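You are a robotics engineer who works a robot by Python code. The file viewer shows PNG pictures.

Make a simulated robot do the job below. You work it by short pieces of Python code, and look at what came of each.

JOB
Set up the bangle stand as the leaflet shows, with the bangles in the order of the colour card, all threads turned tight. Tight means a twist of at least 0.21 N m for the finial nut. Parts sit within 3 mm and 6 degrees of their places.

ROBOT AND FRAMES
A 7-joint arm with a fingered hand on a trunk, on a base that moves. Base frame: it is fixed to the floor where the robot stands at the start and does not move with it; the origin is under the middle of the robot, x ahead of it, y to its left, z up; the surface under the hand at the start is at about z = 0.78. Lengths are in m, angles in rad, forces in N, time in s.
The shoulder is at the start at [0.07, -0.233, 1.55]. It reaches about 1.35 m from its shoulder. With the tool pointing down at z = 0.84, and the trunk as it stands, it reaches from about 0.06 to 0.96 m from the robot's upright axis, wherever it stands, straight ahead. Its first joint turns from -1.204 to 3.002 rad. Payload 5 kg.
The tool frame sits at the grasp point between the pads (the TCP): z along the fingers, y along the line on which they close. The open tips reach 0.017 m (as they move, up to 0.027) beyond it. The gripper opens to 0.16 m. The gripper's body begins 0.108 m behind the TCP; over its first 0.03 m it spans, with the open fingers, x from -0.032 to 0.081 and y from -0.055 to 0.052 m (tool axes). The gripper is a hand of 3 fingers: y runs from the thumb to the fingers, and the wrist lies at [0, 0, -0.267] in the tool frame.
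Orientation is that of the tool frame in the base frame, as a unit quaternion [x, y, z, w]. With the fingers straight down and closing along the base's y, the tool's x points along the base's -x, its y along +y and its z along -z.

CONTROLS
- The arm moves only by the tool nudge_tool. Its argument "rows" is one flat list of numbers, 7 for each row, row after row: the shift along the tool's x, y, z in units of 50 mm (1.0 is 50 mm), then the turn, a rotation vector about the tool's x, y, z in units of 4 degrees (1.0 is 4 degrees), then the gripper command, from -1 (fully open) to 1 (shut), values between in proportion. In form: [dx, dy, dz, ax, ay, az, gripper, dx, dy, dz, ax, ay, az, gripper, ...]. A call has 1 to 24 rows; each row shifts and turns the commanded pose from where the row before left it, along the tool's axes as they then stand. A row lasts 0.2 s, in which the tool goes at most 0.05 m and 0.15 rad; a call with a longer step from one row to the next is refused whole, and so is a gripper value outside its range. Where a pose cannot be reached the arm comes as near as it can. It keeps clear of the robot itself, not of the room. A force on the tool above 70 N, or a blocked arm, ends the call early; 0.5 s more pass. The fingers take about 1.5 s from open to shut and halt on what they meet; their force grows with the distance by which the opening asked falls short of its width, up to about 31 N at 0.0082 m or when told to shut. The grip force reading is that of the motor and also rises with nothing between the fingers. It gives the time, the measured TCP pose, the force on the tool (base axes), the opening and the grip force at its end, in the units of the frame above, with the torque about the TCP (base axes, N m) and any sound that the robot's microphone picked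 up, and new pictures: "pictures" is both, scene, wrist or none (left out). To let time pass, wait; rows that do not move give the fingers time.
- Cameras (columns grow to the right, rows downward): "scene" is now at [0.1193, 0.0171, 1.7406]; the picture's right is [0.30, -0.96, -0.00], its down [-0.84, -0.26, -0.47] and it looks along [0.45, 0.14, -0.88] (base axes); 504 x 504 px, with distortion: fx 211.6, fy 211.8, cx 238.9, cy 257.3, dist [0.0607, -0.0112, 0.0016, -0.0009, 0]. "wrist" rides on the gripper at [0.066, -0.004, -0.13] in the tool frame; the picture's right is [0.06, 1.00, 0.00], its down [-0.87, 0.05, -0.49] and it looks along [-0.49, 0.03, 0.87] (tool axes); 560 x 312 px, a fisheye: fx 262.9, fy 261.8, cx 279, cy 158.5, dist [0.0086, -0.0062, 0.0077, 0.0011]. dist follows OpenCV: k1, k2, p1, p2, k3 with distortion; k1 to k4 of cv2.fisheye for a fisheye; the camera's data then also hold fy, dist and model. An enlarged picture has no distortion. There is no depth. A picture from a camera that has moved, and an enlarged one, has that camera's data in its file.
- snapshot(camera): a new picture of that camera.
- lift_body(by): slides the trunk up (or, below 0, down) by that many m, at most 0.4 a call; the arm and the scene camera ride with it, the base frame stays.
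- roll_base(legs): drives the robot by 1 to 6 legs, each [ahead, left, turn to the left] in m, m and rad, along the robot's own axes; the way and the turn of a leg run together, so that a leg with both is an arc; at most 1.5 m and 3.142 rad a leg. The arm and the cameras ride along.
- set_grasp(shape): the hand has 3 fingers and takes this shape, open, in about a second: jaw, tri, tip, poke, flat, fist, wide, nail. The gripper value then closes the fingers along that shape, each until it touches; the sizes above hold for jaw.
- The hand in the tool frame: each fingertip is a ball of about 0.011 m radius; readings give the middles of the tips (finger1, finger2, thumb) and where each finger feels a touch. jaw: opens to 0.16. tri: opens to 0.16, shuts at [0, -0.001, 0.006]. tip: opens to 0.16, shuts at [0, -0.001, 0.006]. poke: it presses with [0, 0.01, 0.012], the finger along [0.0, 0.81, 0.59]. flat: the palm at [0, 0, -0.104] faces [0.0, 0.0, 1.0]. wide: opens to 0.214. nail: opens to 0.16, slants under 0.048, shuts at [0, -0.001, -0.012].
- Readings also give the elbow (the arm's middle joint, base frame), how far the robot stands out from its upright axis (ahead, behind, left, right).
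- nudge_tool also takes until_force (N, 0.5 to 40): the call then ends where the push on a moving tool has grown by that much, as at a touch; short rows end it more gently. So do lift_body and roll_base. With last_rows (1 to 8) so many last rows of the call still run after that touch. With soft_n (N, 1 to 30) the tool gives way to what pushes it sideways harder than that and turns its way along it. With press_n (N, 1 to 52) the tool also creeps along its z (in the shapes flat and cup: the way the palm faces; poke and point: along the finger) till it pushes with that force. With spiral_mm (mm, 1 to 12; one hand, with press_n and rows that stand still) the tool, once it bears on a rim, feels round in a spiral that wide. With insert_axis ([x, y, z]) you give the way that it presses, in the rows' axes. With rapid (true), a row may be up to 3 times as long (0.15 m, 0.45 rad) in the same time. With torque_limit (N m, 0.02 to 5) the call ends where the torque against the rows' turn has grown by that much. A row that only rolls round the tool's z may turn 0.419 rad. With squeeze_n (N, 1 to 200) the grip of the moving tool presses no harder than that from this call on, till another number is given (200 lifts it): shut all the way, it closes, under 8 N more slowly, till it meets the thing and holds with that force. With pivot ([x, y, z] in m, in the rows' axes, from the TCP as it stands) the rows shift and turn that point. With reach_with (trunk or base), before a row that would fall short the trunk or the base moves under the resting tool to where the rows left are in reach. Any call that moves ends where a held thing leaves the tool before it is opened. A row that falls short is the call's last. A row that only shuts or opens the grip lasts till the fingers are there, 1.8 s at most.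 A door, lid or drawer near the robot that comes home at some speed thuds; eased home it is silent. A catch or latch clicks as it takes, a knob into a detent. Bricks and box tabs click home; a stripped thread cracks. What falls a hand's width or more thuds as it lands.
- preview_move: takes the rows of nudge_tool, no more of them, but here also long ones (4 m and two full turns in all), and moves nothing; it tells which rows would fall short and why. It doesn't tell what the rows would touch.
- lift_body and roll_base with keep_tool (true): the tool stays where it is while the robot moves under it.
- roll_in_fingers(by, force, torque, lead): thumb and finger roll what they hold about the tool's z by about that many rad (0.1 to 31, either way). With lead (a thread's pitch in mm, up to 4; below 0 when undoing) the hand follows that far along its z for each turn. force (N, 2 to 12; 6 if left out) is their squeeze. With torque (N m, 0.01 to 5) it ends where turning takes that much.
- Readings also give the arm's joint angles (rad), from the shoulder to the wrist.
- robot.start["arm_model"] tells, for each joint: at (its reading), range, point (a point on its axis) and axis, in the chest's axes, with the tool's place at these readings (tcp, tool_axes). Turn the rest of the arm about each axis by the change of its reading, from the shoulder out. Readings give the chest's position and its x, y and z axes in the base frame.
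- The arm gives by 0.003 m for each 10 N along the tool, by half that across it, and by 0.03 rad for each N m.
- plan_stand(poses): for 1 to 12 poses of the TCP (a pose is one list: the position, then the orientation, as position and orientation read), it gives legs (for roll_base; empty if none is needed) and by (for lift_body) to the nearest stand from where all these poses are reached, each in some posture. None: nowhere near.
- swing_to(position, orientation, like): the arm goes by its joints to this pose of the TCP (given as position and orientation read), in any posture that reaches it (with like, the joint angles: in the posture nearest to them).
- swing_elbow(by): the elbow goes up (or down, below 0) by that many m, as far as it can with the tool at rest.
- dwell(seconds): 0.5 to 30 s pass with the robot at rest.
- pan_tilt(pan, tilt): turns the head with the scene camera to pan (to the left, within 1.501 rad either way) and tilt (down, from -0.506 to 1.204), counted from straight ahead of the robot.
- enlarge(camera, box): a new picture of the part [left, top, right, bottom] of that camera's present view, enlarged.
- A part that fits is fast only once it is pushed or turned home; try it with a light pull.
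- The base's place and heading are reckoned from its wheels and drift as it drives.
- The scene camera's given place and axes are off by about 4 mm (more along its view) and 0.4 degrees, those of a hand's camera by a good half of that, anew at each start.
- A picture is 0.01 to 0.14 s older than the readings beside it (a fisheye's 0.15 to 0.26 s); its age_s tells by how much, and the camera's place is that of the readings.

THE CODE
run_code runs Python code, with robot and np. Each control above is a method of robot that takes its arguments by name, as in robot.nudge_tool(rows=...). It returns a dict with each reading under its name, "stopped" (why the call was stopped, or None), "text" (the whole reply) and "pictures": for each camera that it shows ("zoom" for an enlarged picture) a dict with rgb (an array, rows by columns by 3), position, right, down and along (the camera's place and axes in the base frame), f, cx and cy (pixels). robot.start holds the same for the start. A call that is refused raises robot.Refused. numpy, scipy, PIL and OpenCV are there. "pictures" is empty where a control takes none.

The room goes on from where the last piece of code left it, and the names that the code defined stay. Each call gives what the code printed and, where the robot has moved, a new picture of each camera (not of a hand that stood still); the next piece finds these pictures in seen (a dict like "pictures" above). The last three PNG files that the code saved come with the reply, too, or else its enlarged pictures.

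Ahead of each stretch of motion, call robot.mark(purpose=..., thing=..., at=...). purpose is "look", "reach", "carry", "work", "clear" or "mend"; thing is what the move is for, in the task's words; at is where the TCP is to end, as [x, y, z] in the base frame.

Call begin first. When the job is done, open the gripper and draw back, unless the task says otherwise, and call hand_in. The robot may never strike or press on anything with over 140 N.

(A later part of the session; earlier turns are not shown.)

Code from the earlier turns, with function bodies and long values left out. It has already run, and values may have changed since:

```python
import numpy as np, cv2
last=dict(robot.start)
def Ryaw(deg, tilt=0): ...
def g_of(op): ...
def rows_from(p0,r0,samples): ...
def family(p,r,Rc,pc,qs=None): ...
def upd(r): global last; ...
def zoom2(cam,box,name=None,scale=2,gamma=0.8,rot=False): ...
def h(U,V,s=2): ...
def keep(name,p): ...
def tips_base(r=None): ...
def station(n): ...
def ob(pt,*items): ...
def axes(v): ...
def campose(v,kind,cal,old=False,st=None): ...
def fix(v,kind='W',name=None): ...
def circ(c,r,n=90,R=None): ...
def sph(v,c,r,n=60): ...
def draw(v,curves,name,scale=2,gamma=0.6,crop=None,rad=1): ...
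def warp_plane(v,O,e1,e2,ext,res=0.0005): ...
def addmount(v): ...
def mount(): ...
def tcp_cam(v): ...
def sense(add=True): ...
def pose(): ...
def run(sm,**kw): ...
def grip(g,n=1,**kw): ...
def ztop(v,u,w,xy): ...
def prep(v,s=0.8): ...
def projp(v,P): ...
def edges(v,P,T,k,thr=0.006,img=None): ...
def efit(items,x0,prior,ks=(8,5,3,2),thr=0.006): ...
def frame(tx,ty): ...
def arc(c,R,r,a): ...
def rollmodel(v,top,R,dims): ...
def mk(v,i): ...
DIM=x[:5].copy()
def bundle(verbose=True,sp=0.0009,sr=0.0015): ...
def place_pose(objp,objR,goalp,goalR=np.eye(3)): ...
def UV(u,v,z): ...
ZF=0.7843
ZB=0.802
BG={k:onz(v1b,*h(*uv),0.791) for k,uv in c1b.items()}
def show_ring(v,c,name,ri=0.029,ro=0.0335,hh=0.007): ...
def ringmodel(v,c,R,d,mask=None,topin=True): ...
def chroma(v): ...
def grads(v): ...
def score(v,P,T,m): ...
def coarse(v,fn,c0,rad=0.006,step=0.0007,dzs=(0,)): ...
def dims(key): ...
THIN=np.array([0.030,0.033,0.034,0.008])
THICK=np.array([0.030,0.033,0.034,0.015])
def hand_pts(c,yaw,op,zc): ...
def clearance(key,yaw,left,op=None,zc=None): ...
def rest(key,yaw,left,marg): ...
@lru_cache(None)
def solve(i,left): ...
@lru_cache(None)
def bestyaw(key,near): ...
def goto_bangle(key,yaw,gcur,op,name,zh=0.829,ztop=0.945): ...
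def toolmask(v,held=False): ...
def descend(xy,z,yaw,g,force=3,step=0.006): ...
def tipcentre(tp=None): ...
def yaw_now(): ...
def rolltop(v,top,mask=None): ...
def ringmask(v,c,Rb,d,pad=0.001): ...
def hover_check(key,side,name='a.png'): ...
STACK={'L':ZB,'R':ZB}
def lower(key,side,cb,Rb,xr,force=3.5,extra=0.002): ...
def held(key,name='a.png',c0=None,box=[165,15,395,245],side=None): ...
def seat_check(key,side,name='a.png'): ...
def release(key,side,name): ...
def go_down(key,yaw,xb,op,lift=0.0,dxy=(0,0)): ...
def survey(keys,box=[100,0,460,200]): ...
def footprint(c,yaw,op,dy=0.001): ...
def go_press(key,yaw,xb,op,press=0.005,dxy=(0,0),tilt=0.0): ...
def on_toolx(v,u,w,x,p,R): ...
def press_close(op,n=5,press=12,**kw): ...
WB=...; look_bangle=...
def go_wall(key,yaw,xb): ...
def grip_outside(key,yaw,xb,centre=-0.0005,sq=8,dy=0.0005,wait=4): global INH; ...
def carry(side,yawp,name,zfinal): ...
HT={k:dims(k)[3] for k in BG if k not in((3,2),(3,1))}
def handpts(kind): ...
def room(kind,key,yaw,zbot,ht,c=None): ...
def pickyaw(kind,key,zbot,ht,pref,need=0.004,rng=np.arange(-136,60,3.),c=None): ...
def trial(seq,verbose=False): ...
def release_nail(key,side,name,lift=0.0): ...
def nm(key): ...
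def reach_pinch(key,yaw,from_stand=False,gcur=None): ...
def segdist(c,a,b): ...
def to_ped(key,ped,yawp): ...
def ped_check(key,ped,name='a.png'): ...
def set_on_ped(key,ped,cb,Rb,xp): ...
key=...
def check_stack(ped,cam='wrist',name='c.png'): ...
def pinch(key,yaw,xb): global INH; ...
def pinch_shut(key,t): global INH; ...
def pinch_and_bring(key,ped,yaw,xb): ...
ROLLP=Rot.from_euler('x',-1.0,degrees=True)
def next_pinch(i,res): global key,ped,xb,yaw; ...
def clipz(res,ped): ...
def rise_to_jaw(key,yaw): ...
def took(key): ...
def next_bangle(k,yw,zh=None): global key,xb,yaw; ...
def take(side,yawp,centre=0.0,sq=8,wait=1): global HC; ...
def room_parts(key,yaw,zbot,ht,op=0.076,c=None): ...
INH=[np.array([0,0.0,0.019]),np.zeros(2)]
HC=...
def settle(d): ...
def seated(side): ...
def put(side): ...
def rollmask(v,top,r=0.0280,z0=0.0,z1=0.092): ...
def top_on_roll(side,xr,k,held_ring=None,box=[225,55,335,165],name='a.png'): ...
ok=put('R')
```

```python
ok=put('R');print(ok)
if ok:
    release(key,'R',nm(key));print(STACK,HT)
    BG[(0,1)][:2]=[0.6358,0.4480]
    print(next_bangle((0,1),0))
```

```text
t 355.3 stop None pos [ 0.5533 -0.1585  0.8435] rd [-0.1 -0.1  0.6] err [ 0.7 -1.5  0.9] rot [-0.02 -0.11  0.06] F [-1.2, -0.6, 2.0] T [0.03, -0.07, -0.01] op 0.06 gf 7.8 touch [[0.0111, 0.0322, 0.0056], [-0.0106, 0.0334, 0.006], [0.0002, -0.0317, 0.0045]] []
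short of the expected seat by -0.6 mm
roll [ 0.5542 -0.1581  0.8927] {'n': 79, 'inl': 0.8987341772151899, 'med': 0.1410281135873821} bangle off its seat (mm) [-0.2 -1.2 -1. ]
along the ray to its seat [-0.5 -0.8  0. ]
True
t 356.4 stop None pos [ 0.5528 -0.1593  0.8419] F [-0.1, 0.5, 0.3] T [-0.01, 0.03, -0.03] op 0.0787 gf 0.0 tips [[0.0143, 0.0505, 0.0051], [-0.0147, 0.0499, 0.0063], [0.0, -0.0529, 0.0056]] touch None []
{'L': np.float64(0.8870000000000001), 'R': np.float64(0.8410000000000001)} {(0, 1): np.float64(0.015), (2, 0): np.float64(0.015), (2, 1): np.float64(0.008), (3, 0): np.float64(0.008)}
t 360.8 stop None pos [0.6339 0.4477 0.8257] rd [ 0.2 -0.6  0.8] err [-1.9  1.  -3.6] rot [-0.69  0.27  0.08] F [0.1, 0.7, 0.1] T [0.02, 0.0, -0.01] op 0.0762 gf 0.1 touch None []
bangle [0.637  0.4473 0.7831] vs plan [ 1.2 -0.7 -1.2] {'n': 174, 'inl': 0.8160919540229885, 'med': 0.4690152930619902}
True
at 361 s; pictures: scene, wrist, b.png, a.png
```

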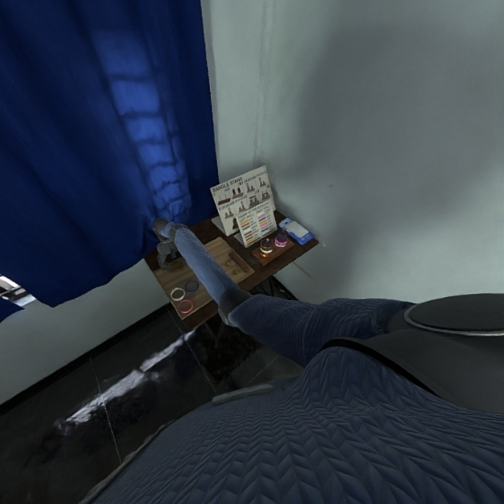

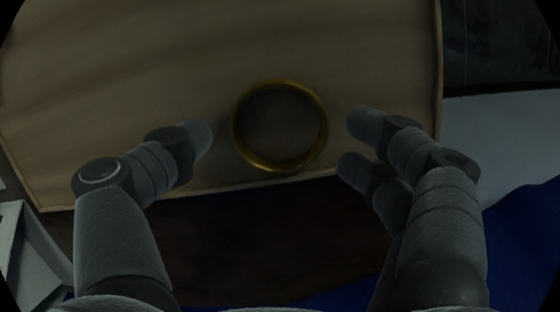

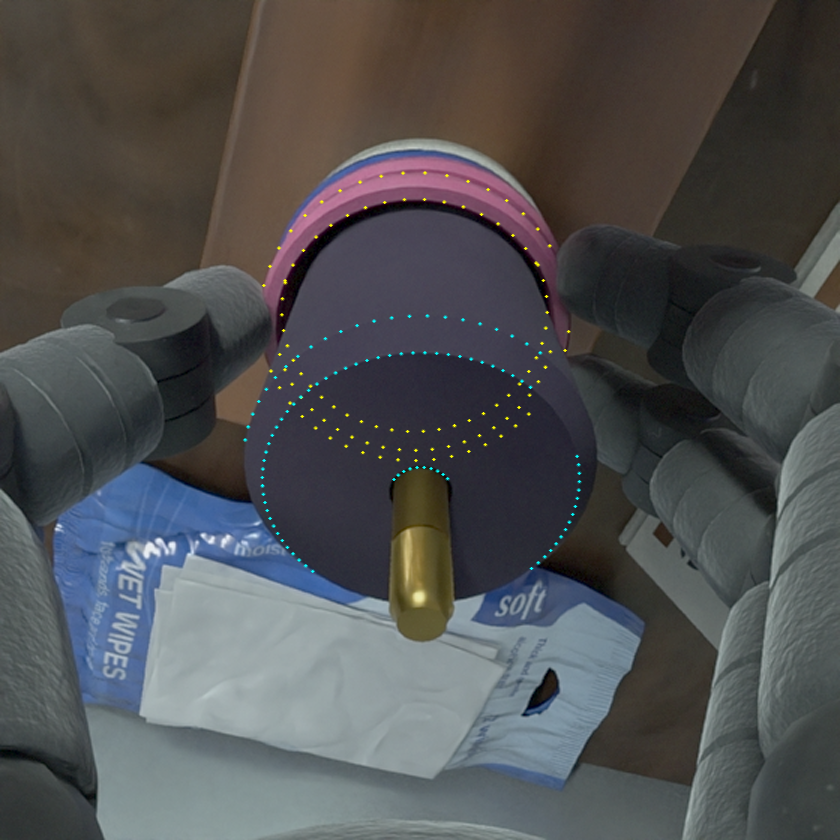

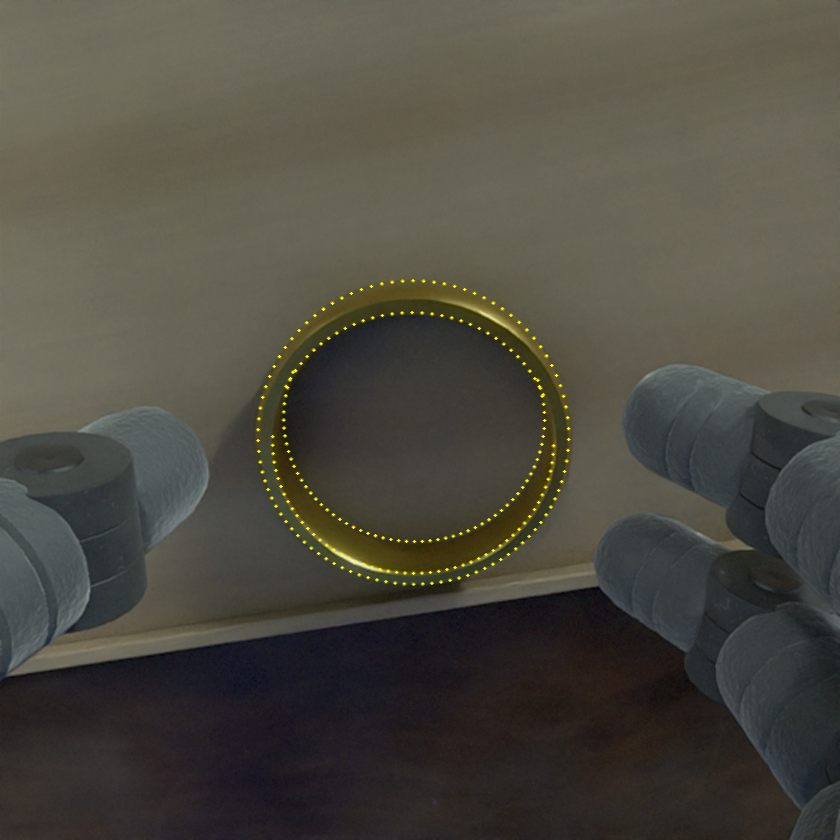

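```python
print(take('R',-60,centre=0.0005,sq=9,wait=1))
```

```text
t 362.2 stop None pos [0.6403 0.4467 0.8042] rd [ 0.9 -0.4  0. ] err [ 3.3 -0.1 -0.4] rot [0.29 0.03 0.03] F [1.0, 0.8, 0.9] T [0.03, 0.02, 0.0] op 0.0763 gf 0.2 touch None []
t 363.4 stop None pos [0.64  0.447 0.804] F [0.4, 0.3, 0.9] T [0.01, 0.02, 0.01] op 0.0605 gf 9.7 tips [[0.0148, 0.0428, 0.0068], [-0.0155, 0.0391, 0.006], [0.0004, -0.0423, 0.0049]] touch [[0.0135, 0.0363, 0.0082], [-0.0105, 0.0327, 0.0066], [-0.0003, -0.0318, 0.0051]] []
held [0.6363 0.4463 0.7844] in tool [ 3.7 -0.8 19.6] tilt 0.1 [0.4 0.1] {'n': 145, 'inl': 0.7862068965517242, 'med': 0.3203447411154946}
tips over the top edge (mm) [-2.2 -1.4 -0.3]
t 368.3 stop None pos [ 0.5561 -0.1612  0.922 ] rd [ 0.1  0.4 -0.9] err [-0.2  0.1  0.9] rot [ 0.09 -0.16 -0.21] F [0.2, -0.3, -0.7] T [0.01, -0.02, 0.01] op 0.0592 gf 8.9 touch [[0.0113, 0.0348, 0.0057], [-0.0114, 0.032, 0.0059], [-0.0003, -0.0317, 0.0055]] []
held [ 0.5556 -0.1587  0.9011] in tool [ 2.3  0.7 20.9] tilt 1.0 [0.5 0.9] {'n': 138, 'inl': 0.8405797101449275, 'med': 0.2176736014400872}
roll [ 0.5541 -0.1587  0.8939] vs [ 0.4 -0.3 -0.3] {'n': 62, 'inl': 1.0, 'med': 0.18346977826885214} offset [-1.5 -0.  -7.2]
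True
at 368 s; pictures: scene, wrist, b.png, a.png
```

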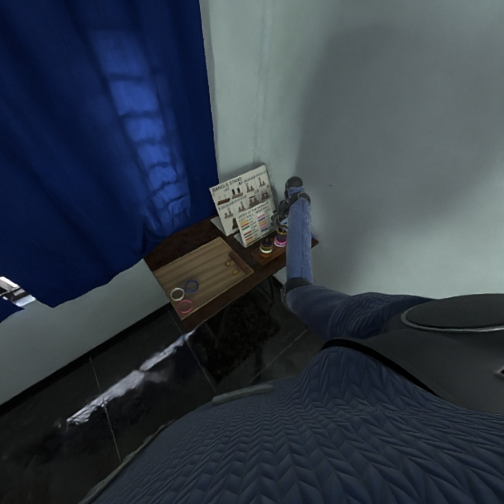

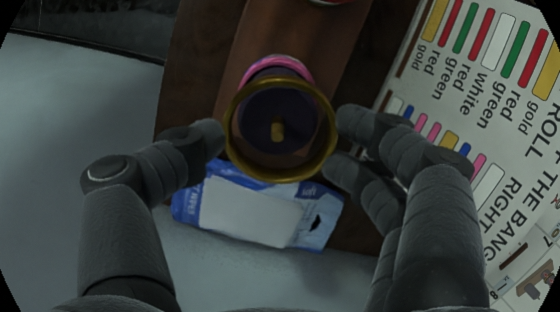

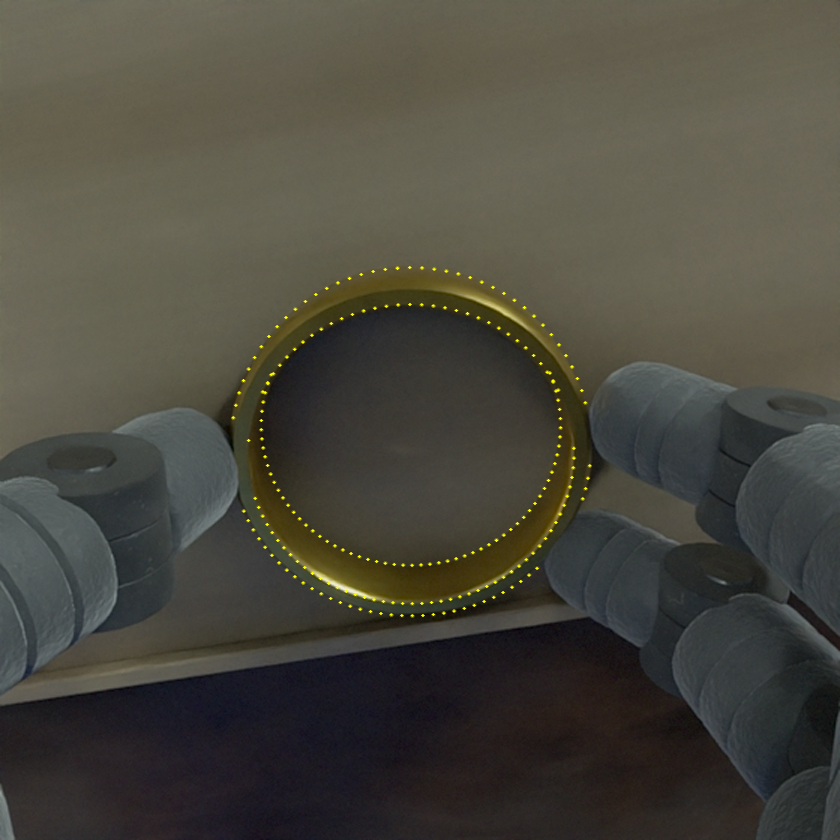

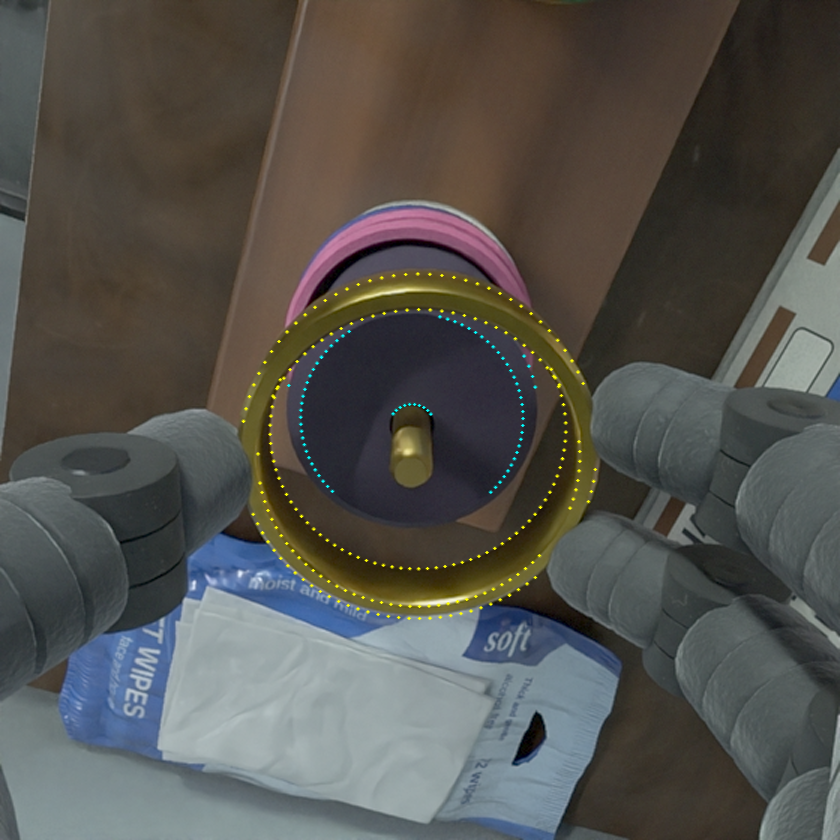

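```python
ok=put('R');print(ok)
print([(y,round(room('pinch',(3,0),y,0,HT)*1000,1)) for y in range(-136,60,9)])
print([(y,round(room('pinch',(2,0),y,0.015,{k:v for k,v in HT.items() if k!=(3,0)})*1000,1)) for y in range(-136,60,9)])
print([(y,round(room('pinch',(2,1),y,0,{(2,0):0.023})*1000,1)) for y in range(-136,60,9)])
```

```text
t 371.5 stop None pos [ 0.5537 -0.1617  0.8578] rd [-0.3 -0.  -0.1] err [-0.5 -0.3 -2.4] rot [-0.01  0.13 -0.  ] F [-0.2, 0.1, -0.5] T [0.05, 0.0, -0.03] op 0.0589 gf 9.5 touch [[0.0126, 0.0355, 0.006], [-0.0109, 0.0318, 0.0063], [0.0005, -0.0307, 0.0045]] []
short of the expected seat by -3.9 mm
roll [ 0.554  -0.1577  0.8917] {'n': 79, 'inl': 1.0, 'med': 0.13458729099036465} bangle off its seat (mm) [-0.9 -1.5 -1.7]
along the ray to its seat [-1.3 -0.9  0. ]
True
[(-136, np.float64(-4.0)), (-127, np.float64(-3.7)), (-118, np.float64(-3.6)), (-109, np.float64(-4.0)), (-100, np.float64(-3.6)), (-91, np.float64(-2.3)), (-82, np.float64(-1.3)), (-73, np.float64(-1.2)), (-64, np.float64(-1.9)), (-55, np.float64(-3.2)), (-46, np.float64(-4.0)), (-37, np.float64(-4.0)), (-28, np.float64(-1.5)), (-19, np.float64(2.2)), (-10, np.float64(7.7)), (-1, np.float64(14.7)), (8, np.float64(15.6)), (17, np.float64(16.3)), (26, np.float64(15.1)), (35, np.float64(11.0)), (44, np.float64(4.7)), (53, np.float64(2.4))]
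[(-136, np.float64(11.0)), (-127, np.float64(11.0)), (-118, np.float64(11.7)), (-109, np.float64(14.1)), (-100, np.float64(18.3)), (-91, np.float64(21.8)), (-82, np.float64(22.1)), (-73, np.float64(22.7)), (-64, np.float64(23.5)), (-55, np.float64(24.2)), (-46, np.float64(24.0)), (-37, np.float64(23.6)), (-28, np.float64(17.1)), (-19, np.float64(11.9)), (-10, np.float64(8.8)), (-1, np.float64(8.0)), (8, np.float64(8.0)), (17, np.float64(8.0)), (26, np.float64(8.0)), (35, np.float64(8.2)), (44, np.float64(10.5)), (53, np.float64(15.0))]
[(-136, np.float64(-5.6)), (-127, np.float64(5.2)), (-118, np.float64(14.7)), (-109, np.float64(20.6)), (-100, np.float64(20.0)), (-91, np.float64(20.0)), (-82, np.float64(20.4)), (-73, np.float64(20.2)), (-64, np.float64(18.0)), (-55, np.float64(14.7)), (-46, np.float64(11.3)), (-37, np.float64(8.5)), (-28, np.float64(6.4)), (-19, np.float64(4.9)), (-10, np.float64(4.4)), (-1, np.float64(5.0)), (8, np.float64(6.5)), (17, np.float64(7.4)), (26, np.float64(5.4)), (35, np.float64(4.5)), (44, np.float64(4.6)), (53, np.float64(5.7))]
at 371 s; pictures: scene, wrist, b.png
```

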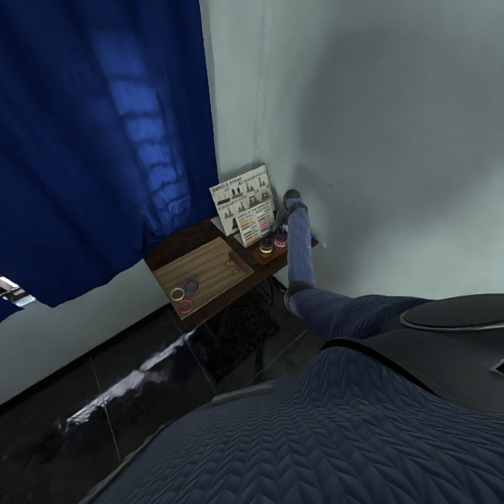

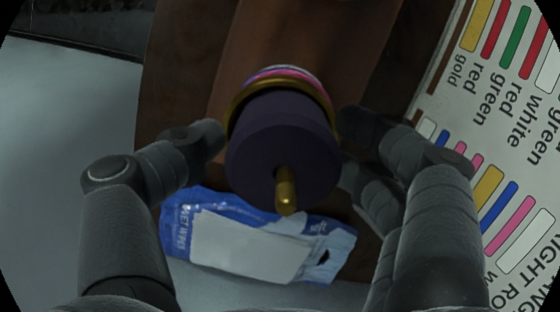

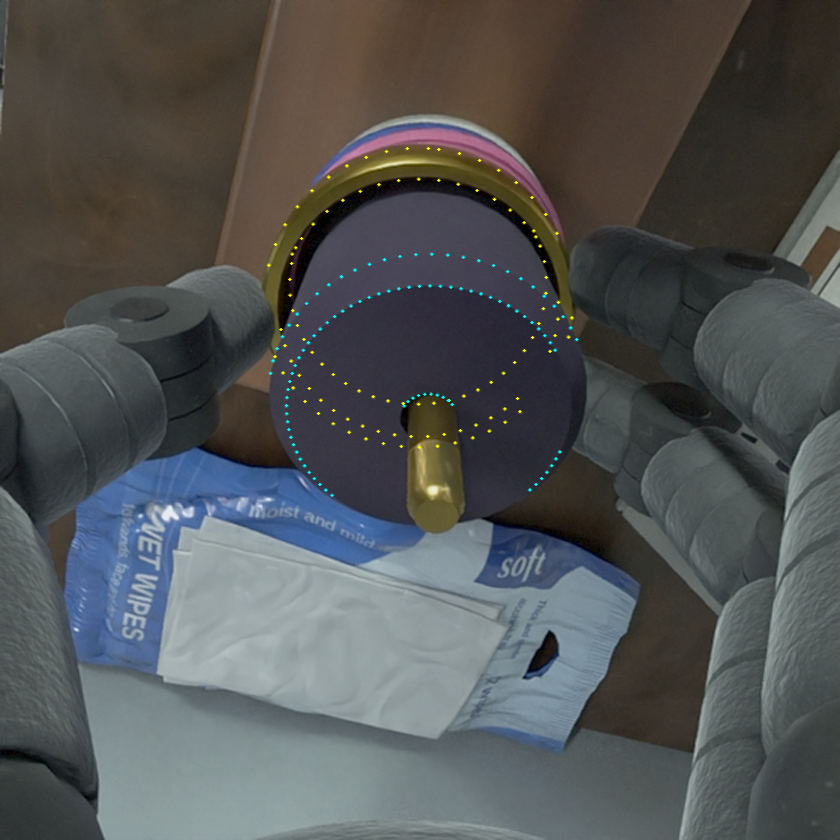

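```python
settle([0.0016,0.0011,-0.0005]);off,o2=seated('R');print(o2)
if np.linalg.norm(o2[:2])<0.0018:
    release_nail(key,'R',nm(key));print(STACK,HT)
    key,ped=(3,0),(2,0);yaw=2
    r=reach_pinch(key,yaw,True)
    if r and not r['stopped']: xb,info=look_bangle(key,'a.png',box=WB)
```

```text
t 372.0 stop None pos [ 0.5542 -0.1614  0.858 ] rd [-0.3  0.1 -0.2] err [-1.1 -0.8  0.6] rot [-0.01 -0.05  0.01] F [-0.5, 0.5, -0.2] T [-0.01, 0.02, 0.0] op 0.0589 gf 8.8 touch [[0.0123, 0.0349, 0.0057], [-0.0111, 0.0317, 0.0056], [0.0, -0.0309, 0.005]] []
roll [ 0.554  -0.1576  0.8925] {'n': 75, 'inl': 0.96, 'med': 0.1269161992494992} bangle off its seat (mm) [-0.3 -1.4 -2.4]
[-0.0009 -0.0006  0.    ]
{'L': np.float64(0.8870000000000001), 'R': np.float64(0.8560000000000001)} {(2, 0): np.float64(0.015), (2, 1): np.float64(0.008), (3, 0): np.float64(0.008)}
t 378.0 stop None pos [0.3887 0.438  0.8093] rd [-1.8  0.4  0.9] err [ 0.1 -1.  -1. ] rot [-0.01 -0.29  0.2 ] F [0.4, 0.0, 0.6] T [0.0, 0.0, -0.02] op 0.0199 gf 0.0 touch None []
bangle [0.3907 0.4654 0.7835] vs plan [ 3.1 -1.1 -0.8] {'n': 92, 'inl': 0.9130434782608695, 'med': 0.3195180911307006}
at 378 s; pictures: scene, wrist, b.png, a.png
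```

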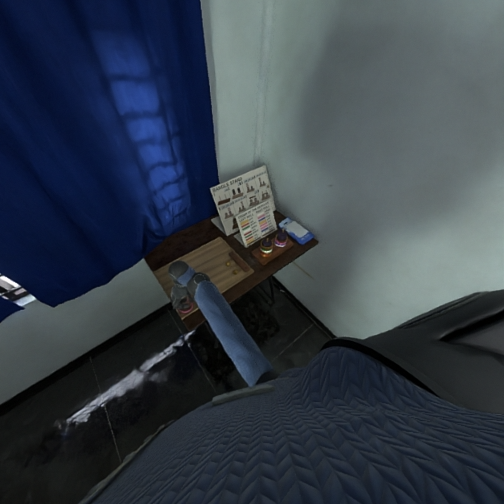

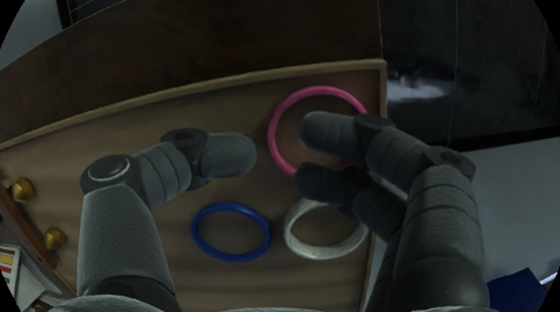

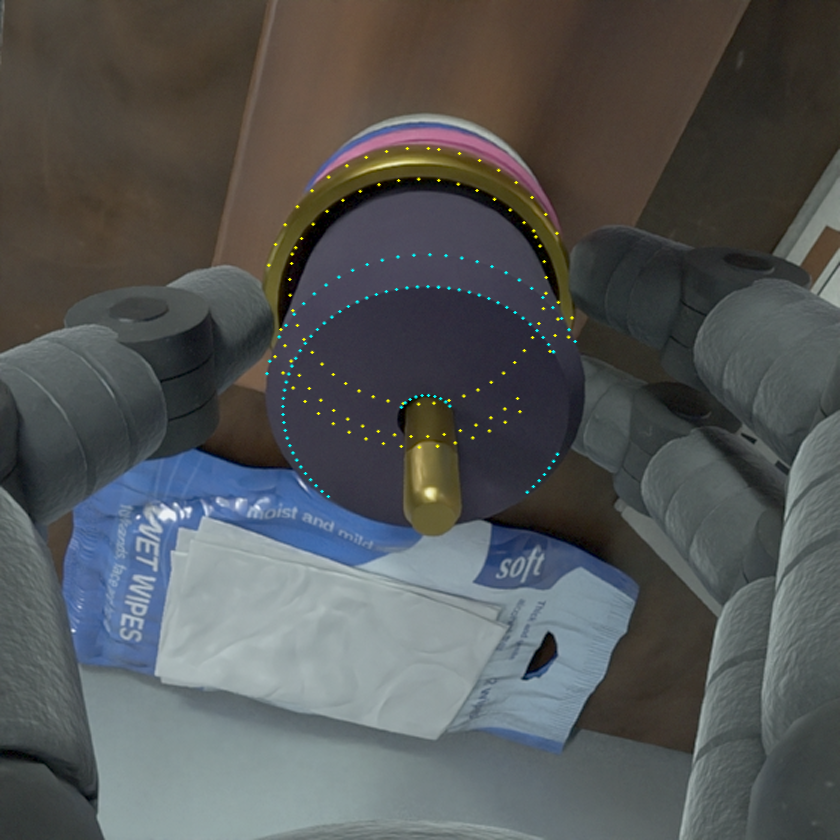

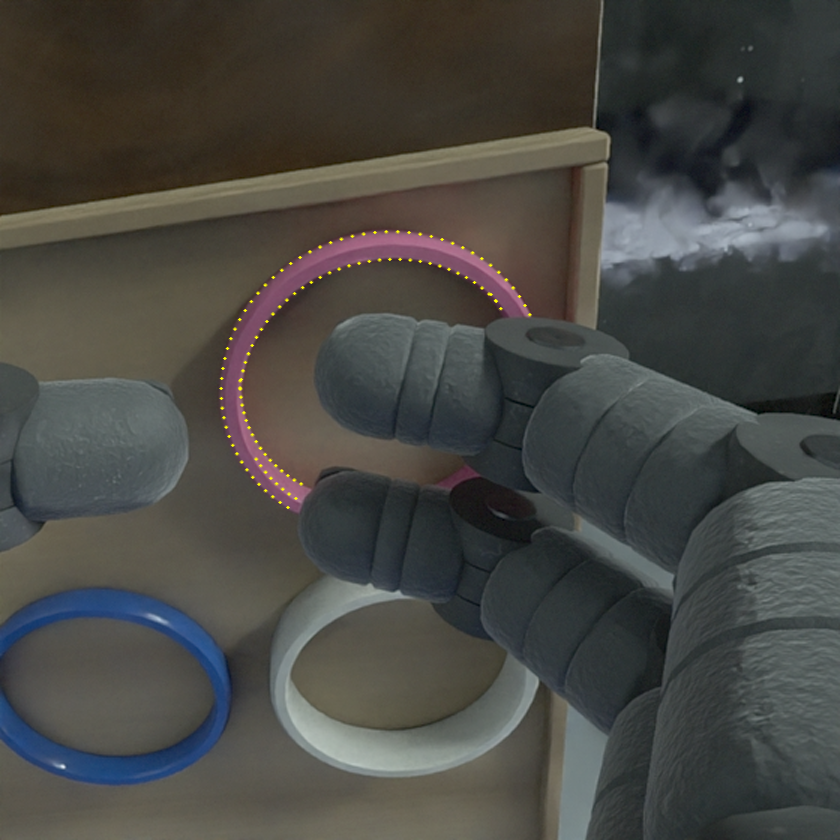

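```python
res=pinch_and_bring(key,ped,yaw,xb)
```

```text
t 380.1 stop stopped in row 7: the force on the tool changed by as much as was asked; the commanded pose now lies on the row's line, as far along as the tool got pos [0.3892 0.4374 0.7847] rd [0.4 0.2 0.6] err [-2.4 -1.   6.2] rot [-0.34 -0.04  0.17] F [0.5, 0.5, 0.7] T [-0.02, 0.01, -0.03] op 0.0204 gf 0.0 touch [None, None, [0.0009, -0.0221, -0.0017]] []
bangle [0.3866 0.4653 0.7857] vs plan [-4.1 -0.1  2.2] {'n': 80, 'inl': 0.9, 'med': 0.5119261844351723}
in tool [ 1.7 27.9 -1. ] tips [[0.0157, 0.0206, -0.0123], [-0.0146, 0.0205, -0.0119], [-0.0002, -0.0223, -0.0144]]
t 381.7 stop None pos [0.3888 0.4376 0.7846] F [-0.7, 0.0, 3.8] T [0.05, 0.05, 0.0] op 0.0064 gf 6.2 tips [[0.0145, 0.0138, -0.0119], [-0.0154, 0.0127, -0.0117], [0.0005, -0.0157, -0.014]] touch [[0.0208, 0.0066, -0.0038], [-0.0203, 0.0064, -0.0042], [-0.0007, -0.0071, -0.0087]] []
held [0.3881 0.4631 0.7856] in tool [-0.3 25.5 -0.7] tilt 2.0 [0.4 1.9] {'n': 63, 'inl': 0.9047619047619048, 'med': 0.2933944081047286}
pedestal yaw 2.0 8.0
t 383.0 stop stopped in row 5: the arm was blocked (arm near the robot's body); the commanded pose is now the measured one pos [0.391  0.4371 0.8086] rd [0.2 0.1 1. ] err [-72.8 -25.7  -6.7] rot [-0.33  0.07  0.18] F [-0.7, 0.4, 0.0] T [-0.02, 0.0, -0.01] op 0.0057 gf 4.1 touch [[0.0217, 0.0058, -0.0053], [-0.0216, 0.0059, -0.0044], [-0.0008, -0.006, -0.0083]] []
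at 383 s; pictures: scene, wrist, 661_zoom.png, 664_zoom.png
```

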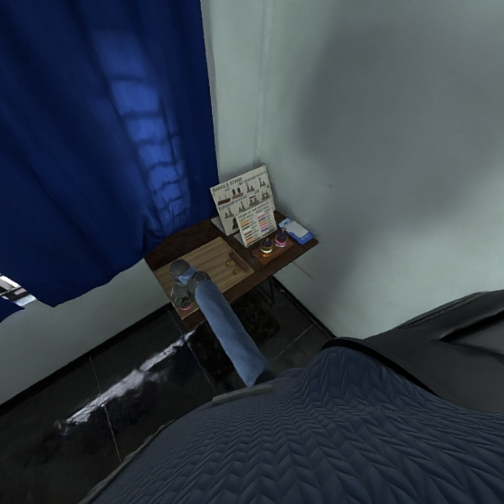

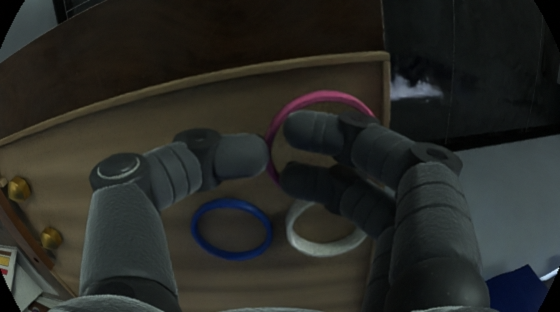

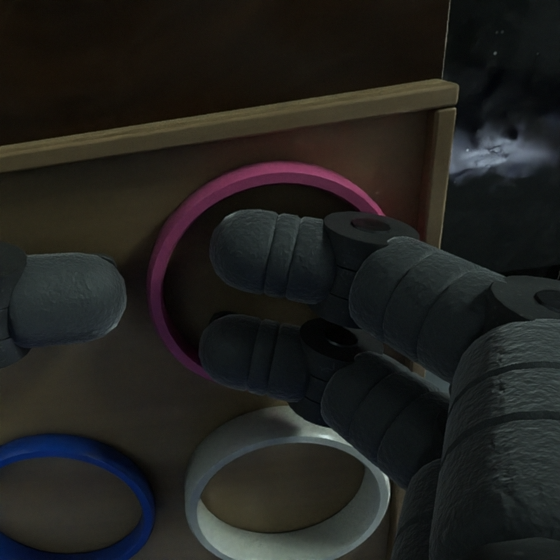

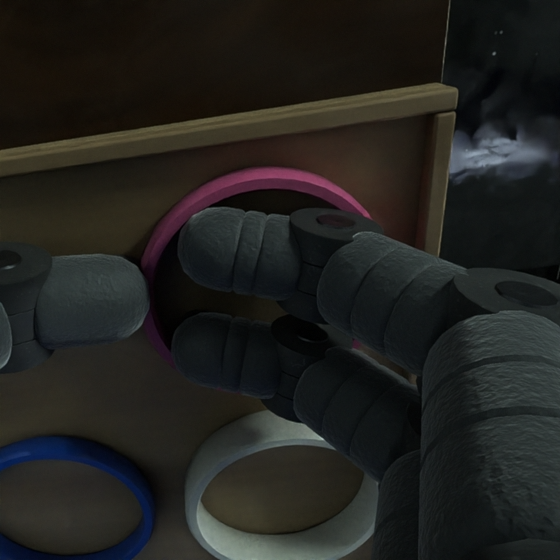

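```python
print(last['text'][:1800])
p0,r0=pose();R=Ryaw(2)*ROLLP;off=Ryaw(2).apply([INH[0][0],0.0243,0]);tgt=np.r_[(BG[ped]-off)[:2],ZF+HT[ped]+0.016]
for sm in ([(p0+[0,0,0.01],r0,1)],[(p0+[0.003,0.001,0.009],r0,1),(np.r_[tgt[:2]*0.5+p0[:2]*0.5,0.819],R,1),(tgt,R,1)]):
    print(robot.preview_move(rows=rows_from(*pose(),sm))['text'])
```

```text
time: 383.0
position: [0.3912, 0.4372, 0.8096]
orientation: [-0.019, 1.0, 0.007, 0.0]
ft_force: [-0.7, 0.4, 0.0]
ft_torque: [-0.02, 0.0, -0.01]
opening: 0.0057
grasp_force: 4.1
shape: nail
fingertips: [[0.0145, 0.0138, -0.0119], [-0.0144, 0.0125, -0.0109], [0.0001, -0.0145, -0.0133]]
touch: [[0.0217, 0.0058, -0.0053], [-0.0216, 0.0059, -0.0044], [-0.0008, -0.006, -0.0083]]
joint angles: [0.099, -0.129, -0.215, 1.669, -0.412, -1.808, -0.993]
elbow: [-0.0997, 0.299, 0.9998]
joints allow a turn about the tool's z of: [5.061, 0.0]
trunk travel left (down, up): [-0.939, 0.001]
robot x, y, heading: [-0.265, 0.4508, -0.01]
stands out: [0.71, 0.28, 0.28, 0.313]
chest position: [-0.2561, 0.4512, 1.5482]
chest axes: [[0.9999, -0.0133, -0.0025], [0.0133, 0.9999, 0.0017], [0.0025, -0.0017, 1.0]]
head pan, tilt: [-0.398, 0.902]
stops so far: 2, the hardest at 76 N
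stopped in row 5: the arm was blocked (arm near the robot's body); the commanded pose is now the measured one
every row is in reach
fingertips at the last pose, as now bent (base frame): [[0.376, 0.45, 0.832], [0.406, 0.451, 0.831], [0.392, 0.423, 0.832]]
every row is in reach
fingertips at the last pose, as now bent (base frame): [[0.448, 0.476, 0.829], [0.478, 0.477, 0.828], [0.464, 0.448, 0.829]]
at 383 s; pictures: scene, wrist
```

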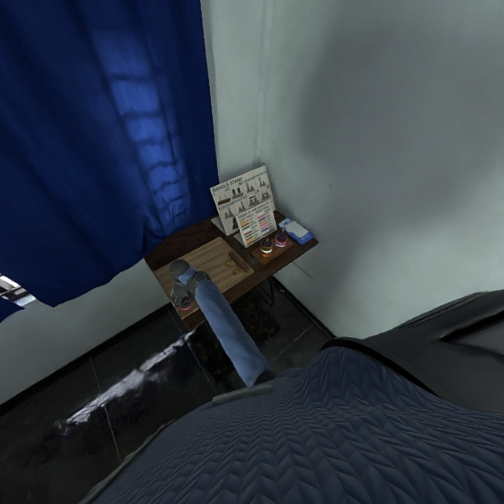

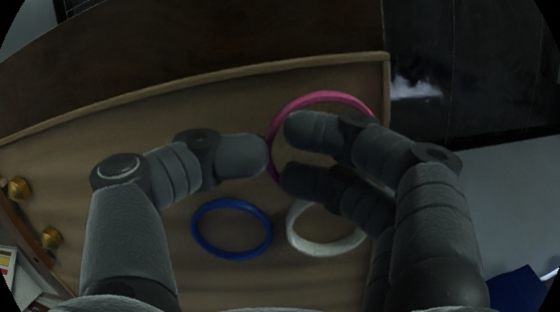

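```python
p0,r0=pose();d=tgt-p0;d[2]=0
sm=[(p0+d*0.05+[0,0,0.004],r0,1),(p0+d*0.15+[0,0,0.009],r0,1),(p0+d*0.38+[0,0,0.011],R,1),(p0+d*0.68+[0,0,0.011],R,1),(p0+d*0.92+[0,0,0.010],R,1),(tgt+[0,0,0.001],R,1)]
robot.mark(purpose='carry',thing=nm(key)+' onto a thick bangle in the tray, to be gripped from outside',at=[float(tgt[0]),float(tgt[1]),float(ZF+HT[ped])])
r=run(sm);print(r['elbow'])
if not r['stopped']: res=ped_check(key,ped)
```

```text
t 384.6 stop None pos [0.4645 0.4628 0.8193] rd [-0.4 -0.9 -1.3] err [0.6 0.  3. ] rot [ 0.2  -0.05  0.03] F [0.6, 0.2, 0.4] T [0.01, 0.0, 0.0] op 0.0057 gf 4.3 touch [[0.0213, 0.0061, -0.0044], [-0.0218, 0.0069, -0.0034], [-0.0009, -0.0058, -0.0087]] []
[-0.0257, 0.3004, 1.0177]
held [0.4634 0.4881 0.8171] in tool [ 0.2 25.2  2.7] tilt 3.1 [ 4.1 -1.3] {'n': 60, 'inl': 0.8666666666666667, 'med': 0.20401655227960588}
pedestal [0.4643 0.4854 0.787 ] [ 1.1 -1.7  2.7] {'n': 46, 'inl': 0.8478260869565217, 'med': 0.344002747813843} offset [  0.9  -2.6 -30.1]
at 385 s; pictures: scene, wrist, a.png
```

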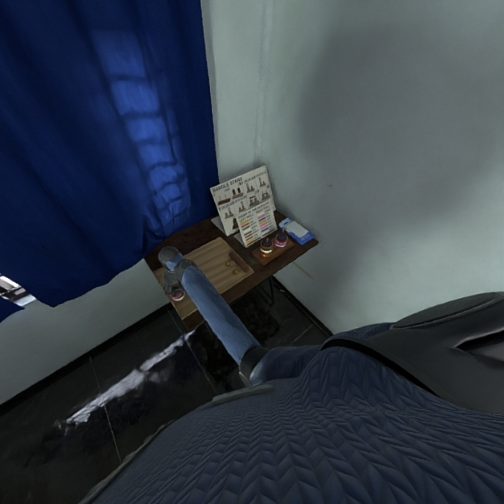

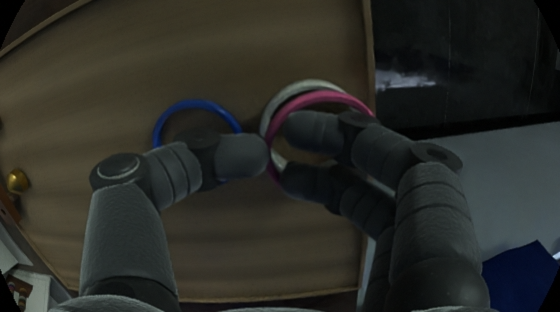

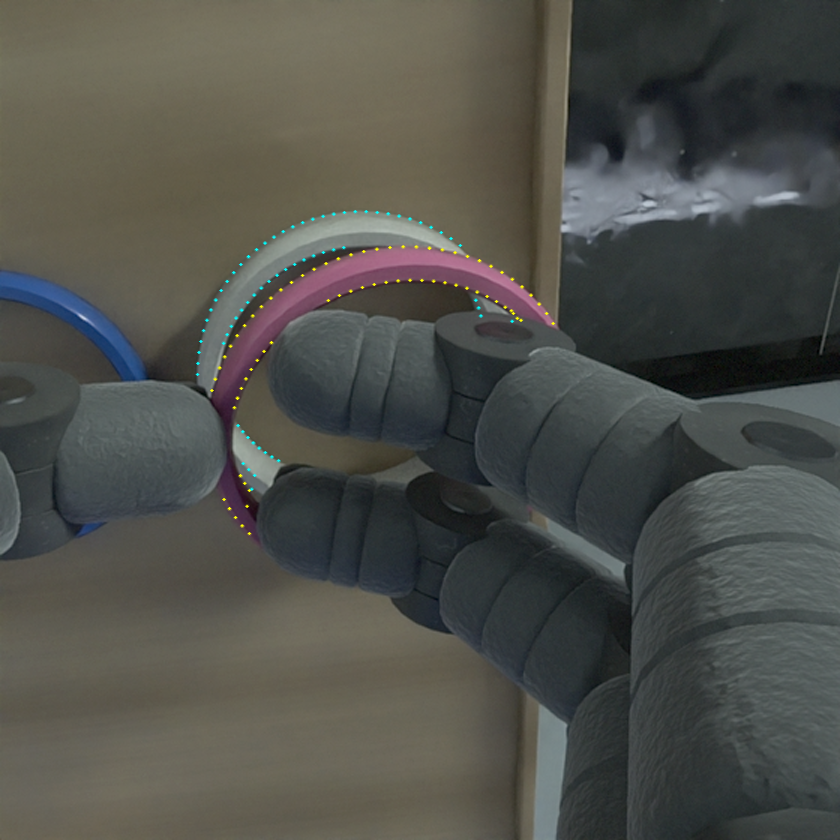

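```python
cb,Rb,xp,_,_=clipz(res,ped);print(cb,xp)
if set_on_ped(key,ped,cb,Rb,xp):
    HT.pop((3,0));key=(2,1);yaw=-42
    r=reach_pinch(key,yaw,False,g_of(0.016))
    if r and not r['stopped']: xb,info=look_bangle(key,'a.png',box=WB)
print(HT)
```

```text
[0.4634 0.4881 0.8171] [0.4649 0.4857 0.8008]
t 385.8 stop None pos [0.4652 0.4619 0.7996] rd [ 0.7 -0.6 -0.6] err [-0.7  1.4 -2. ] rot [-0.    0.06  0.05] F [-0.2, 0.1, 0.2] T [0.03, -0.01, -0.01] op 0.0057 gf 4.0 touch [[0.0207, 0.0055, -0.0038], [-0.0224, 0.0062, -0.0035], [-0.0011, -0.0075, -0.0089]] []
t 386.7 stop None pos [0.4652 0.4614 0.7996] F [0.2, -0.8, 0.3] T [-0.02, 0.03, 0.01] op 0.0133 gf 0.0 tips [[0.0158, 0.0179, -0.0109], [-0.0149, 0.0186, -0.0105], [0.0007, -0.0195, -0.0129]] touch None []
Traceback (most recent call last):
  File "code131", line 4, in <module>
    HT.pop((3,0));key=(2,1);yaw=-42
    ~~~~~~^^^^^^^
KeyError: (3, 0)
at 387 s; pictures: scene, wrist
```

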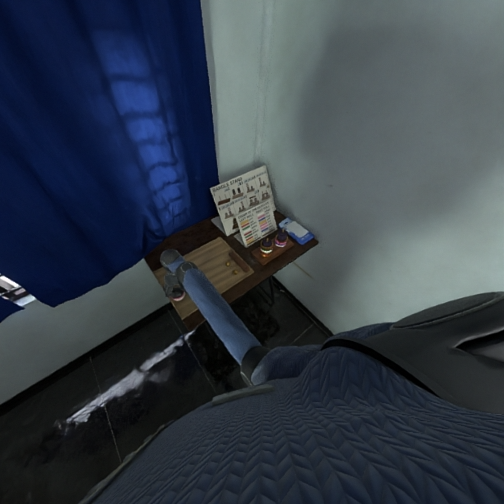

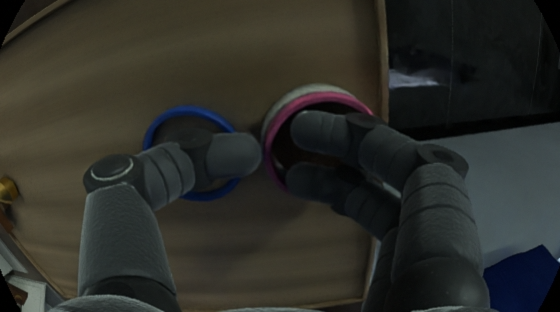

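```python
print(HT,BG[(3,0)])
v=fix(keep('tmp',zoom2('wrist',WB)),'W');tm=toolmask(v)
c=coarse(v,lambda c:ringmodel(v,c,np.eye(3),THIN,tm),BG[(3,0)],rad=0.006,step=0.0006)
x,info=efit([(v,lambda x:ringmodel(v,x[:3],frame(*x[3:]),THIN,tm))],np.r_[c,0,0],[.002,.002,.001,.03,.03],ks=(3,2,2));print(x,info)
rm=ringmask(v,x[:3],frame(*x[3:]),THIN,pad=0.0005);m=lambda P:tm(P)&rm(P)
c2=coarse(v,lambda c:ringmodel(v,c,np.eye(3),THICK,m),np.r_[BG[(2,0)][:2],x[2]-0.015],rad=0.005,step=0.0006)
x2,info2=efit([(v,lambda x:ringmodel(v,x,np.eye(3),THICK,m))],c2,[.002,.002,.0005],ks=(3,2,2));print(x2,info2,(x[:3]-x2)*1000)
P,T,k=ringmodel(v,x[:3],frame(*x[3:]),THIN,tm);P2,T2,k2=ringmodel(v,x2,np.eye(3),THICK,m)
draw(v,[P[k][::2],P2[k2]],'a.png',scale=1.5)
```

```text
{(2, 0): np.float64(0.023), (2, 1): np.float64(0.008)} [0.4633 0.4871 0.7993]
[ 0.4642  0.4869  0.799  -0.0125  0.0087] {'n': 69, 'inl': 0.9130434782608695, 'med': 0.22108035737343426}
[0.4634 0.4853 0.7854] {'n': 33, 'inl': 1.0, 'med': 0.17735738269221904} [ 0.7607  1.6199 13.6298]
at 387 s; pictures: a.png
```

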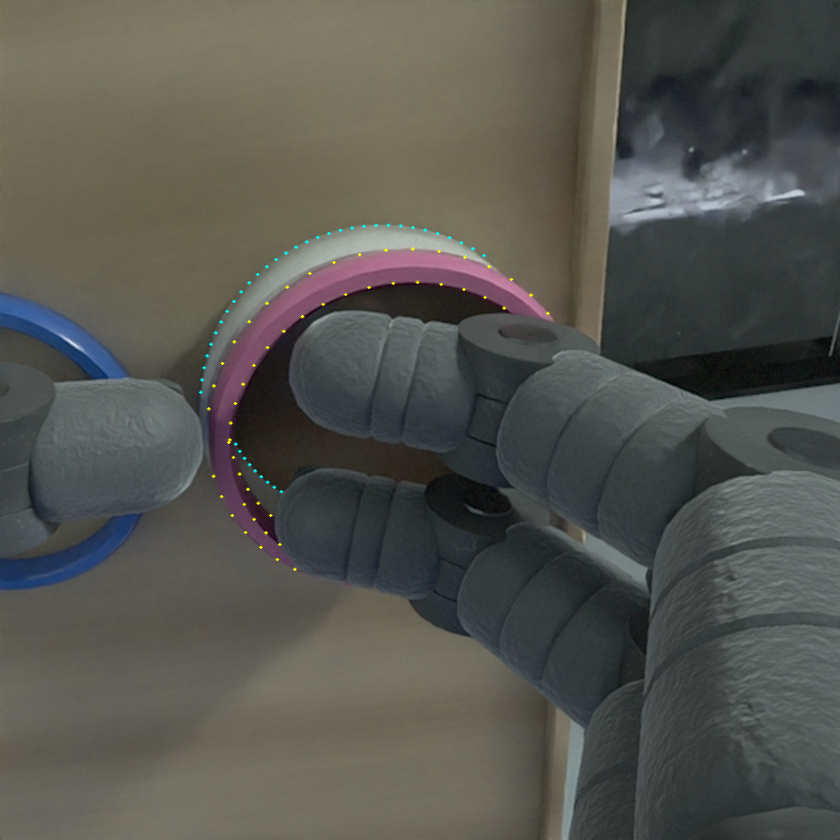

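```python
key=(2,1);yaw=-42
r=reach_pinch(key,yaw,False,g_of(0.016))
if r and not r['stopped']:
    print(r['elbow'])
    xb,info=look_bangle(key,'b.png',box=WB)
    if info['inl']>0.65 and np.linalg.norm(xb-BG[key])<0.006: res=pinch_and_bring(key,ped,yaw,xb)
print(HT)
```

```text
t 389.0 stop None pos [0.4645 0.3883 0.811 ] rd [0.  0.1 0.3] err [-0.1 -0.1  0.7] rot [-0.07  0.12  0.06] F [0.5, -0.6, 0.4] T [0.01, 0.02, 0.01] op 0.0179 gf 0.0 touch None []
[-0.0361, 0.2522, 1.0108]
bangle [0.482  0.4085 0.7854] vs plan [-1.1 -0.4  1.1] {'n': 83, 'inl': 0.9397590361445783, 'med': 0.3114132251211857}
t 391.1 stop stopped in row 7: the force on the tool changed by as much as was asked; the commanded pose now lies on the row's line, as far along as the tool got pos [0.4636 0.3876 0.7844] rd [0.3 0.1 1.2] err [-0.3 -0.7  3.9] rot [-0.08 -0.01 -0.42] F [-0.2, -0.4, 1.8] T [0.0, 0.05, -0.01] op 0.0198 gf 0.0 touch [None, None, [-0.0004, -0.0219, -0.0022]] []
bangle [0.4823 0.4088 0.7847] vs plan [ 0.3  0.3 -0.7] {'n': 83, 'inl': 0.963855421686747, 'med': 0.1539672779292687}
in tool [ 0.3 28.2 -0.4] tips [[0.0149, 0.0194, -0.0114], [-0.0143, 0.021, -0.0124], [0.0004, -0.0225, -0.0129]]
t 392.4 stop None pos [0.4637 0.387  0.785 ] F [-0.6, -0.6, 2.0] T [0.02, -0.05, 0.01] op 0.0074 gf 5.8 tips [[0.0153, 0.013, -0.0119], [-0.0155, 0.0145, -0.0122], [-0.0004, -0.0164, -0.0135]] touch [[0.0204, 0.0066, -0.0034], [-0.0215, 0.0073, -0.0029], [0.0021, -0.0082, -0.0096]] []
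held [0.4803 0.4058 0.7852] in tool [ 0.4 25.1  0.2] tilt 0.5 [0.6 0.3] {'n': 60, 'inl': 0.9, 'med': 0.24457545962221364}
pedestal yaw -43.0 30.6
t 394.2 stop None pos [0.4475 0.4677 0.8222] rd [-0.1  0.6  0.7] err [ 0.5 -1.3 -1.1] rot [ 0.07 -0.34  0.07] F [-0.5, -0.2, -0.4] T [0.01, -0.02, 0.01] op 0.0068 gf 5.8 touch [[0.0215, 0.0064, -0.0036], [-0.0211, 0.0069, -0.0037], [0.0027, -0.0068, -0.0091]] []
held [0.4642 0.4867 0.8201] in tool [ 0.7 25.2  2.6] tilt 3.5 [ 4.7 -0.9] {'n': 53, 'inl': 0.9056603773584906, 'med': 0.23140032117245038}
pedestal [0.4636 0.4881 0.799 ] [ 0.3  1.  -0.3] {'n': 58, 'inl': 0.9827586206896551, 'med': 0.15072454473857982} offset [ -0.7   1.4 -21.1]
{(2, 0): np.float64(0.023)}
at 394 s; pictures: scene, wrist, b.png, a.png
```

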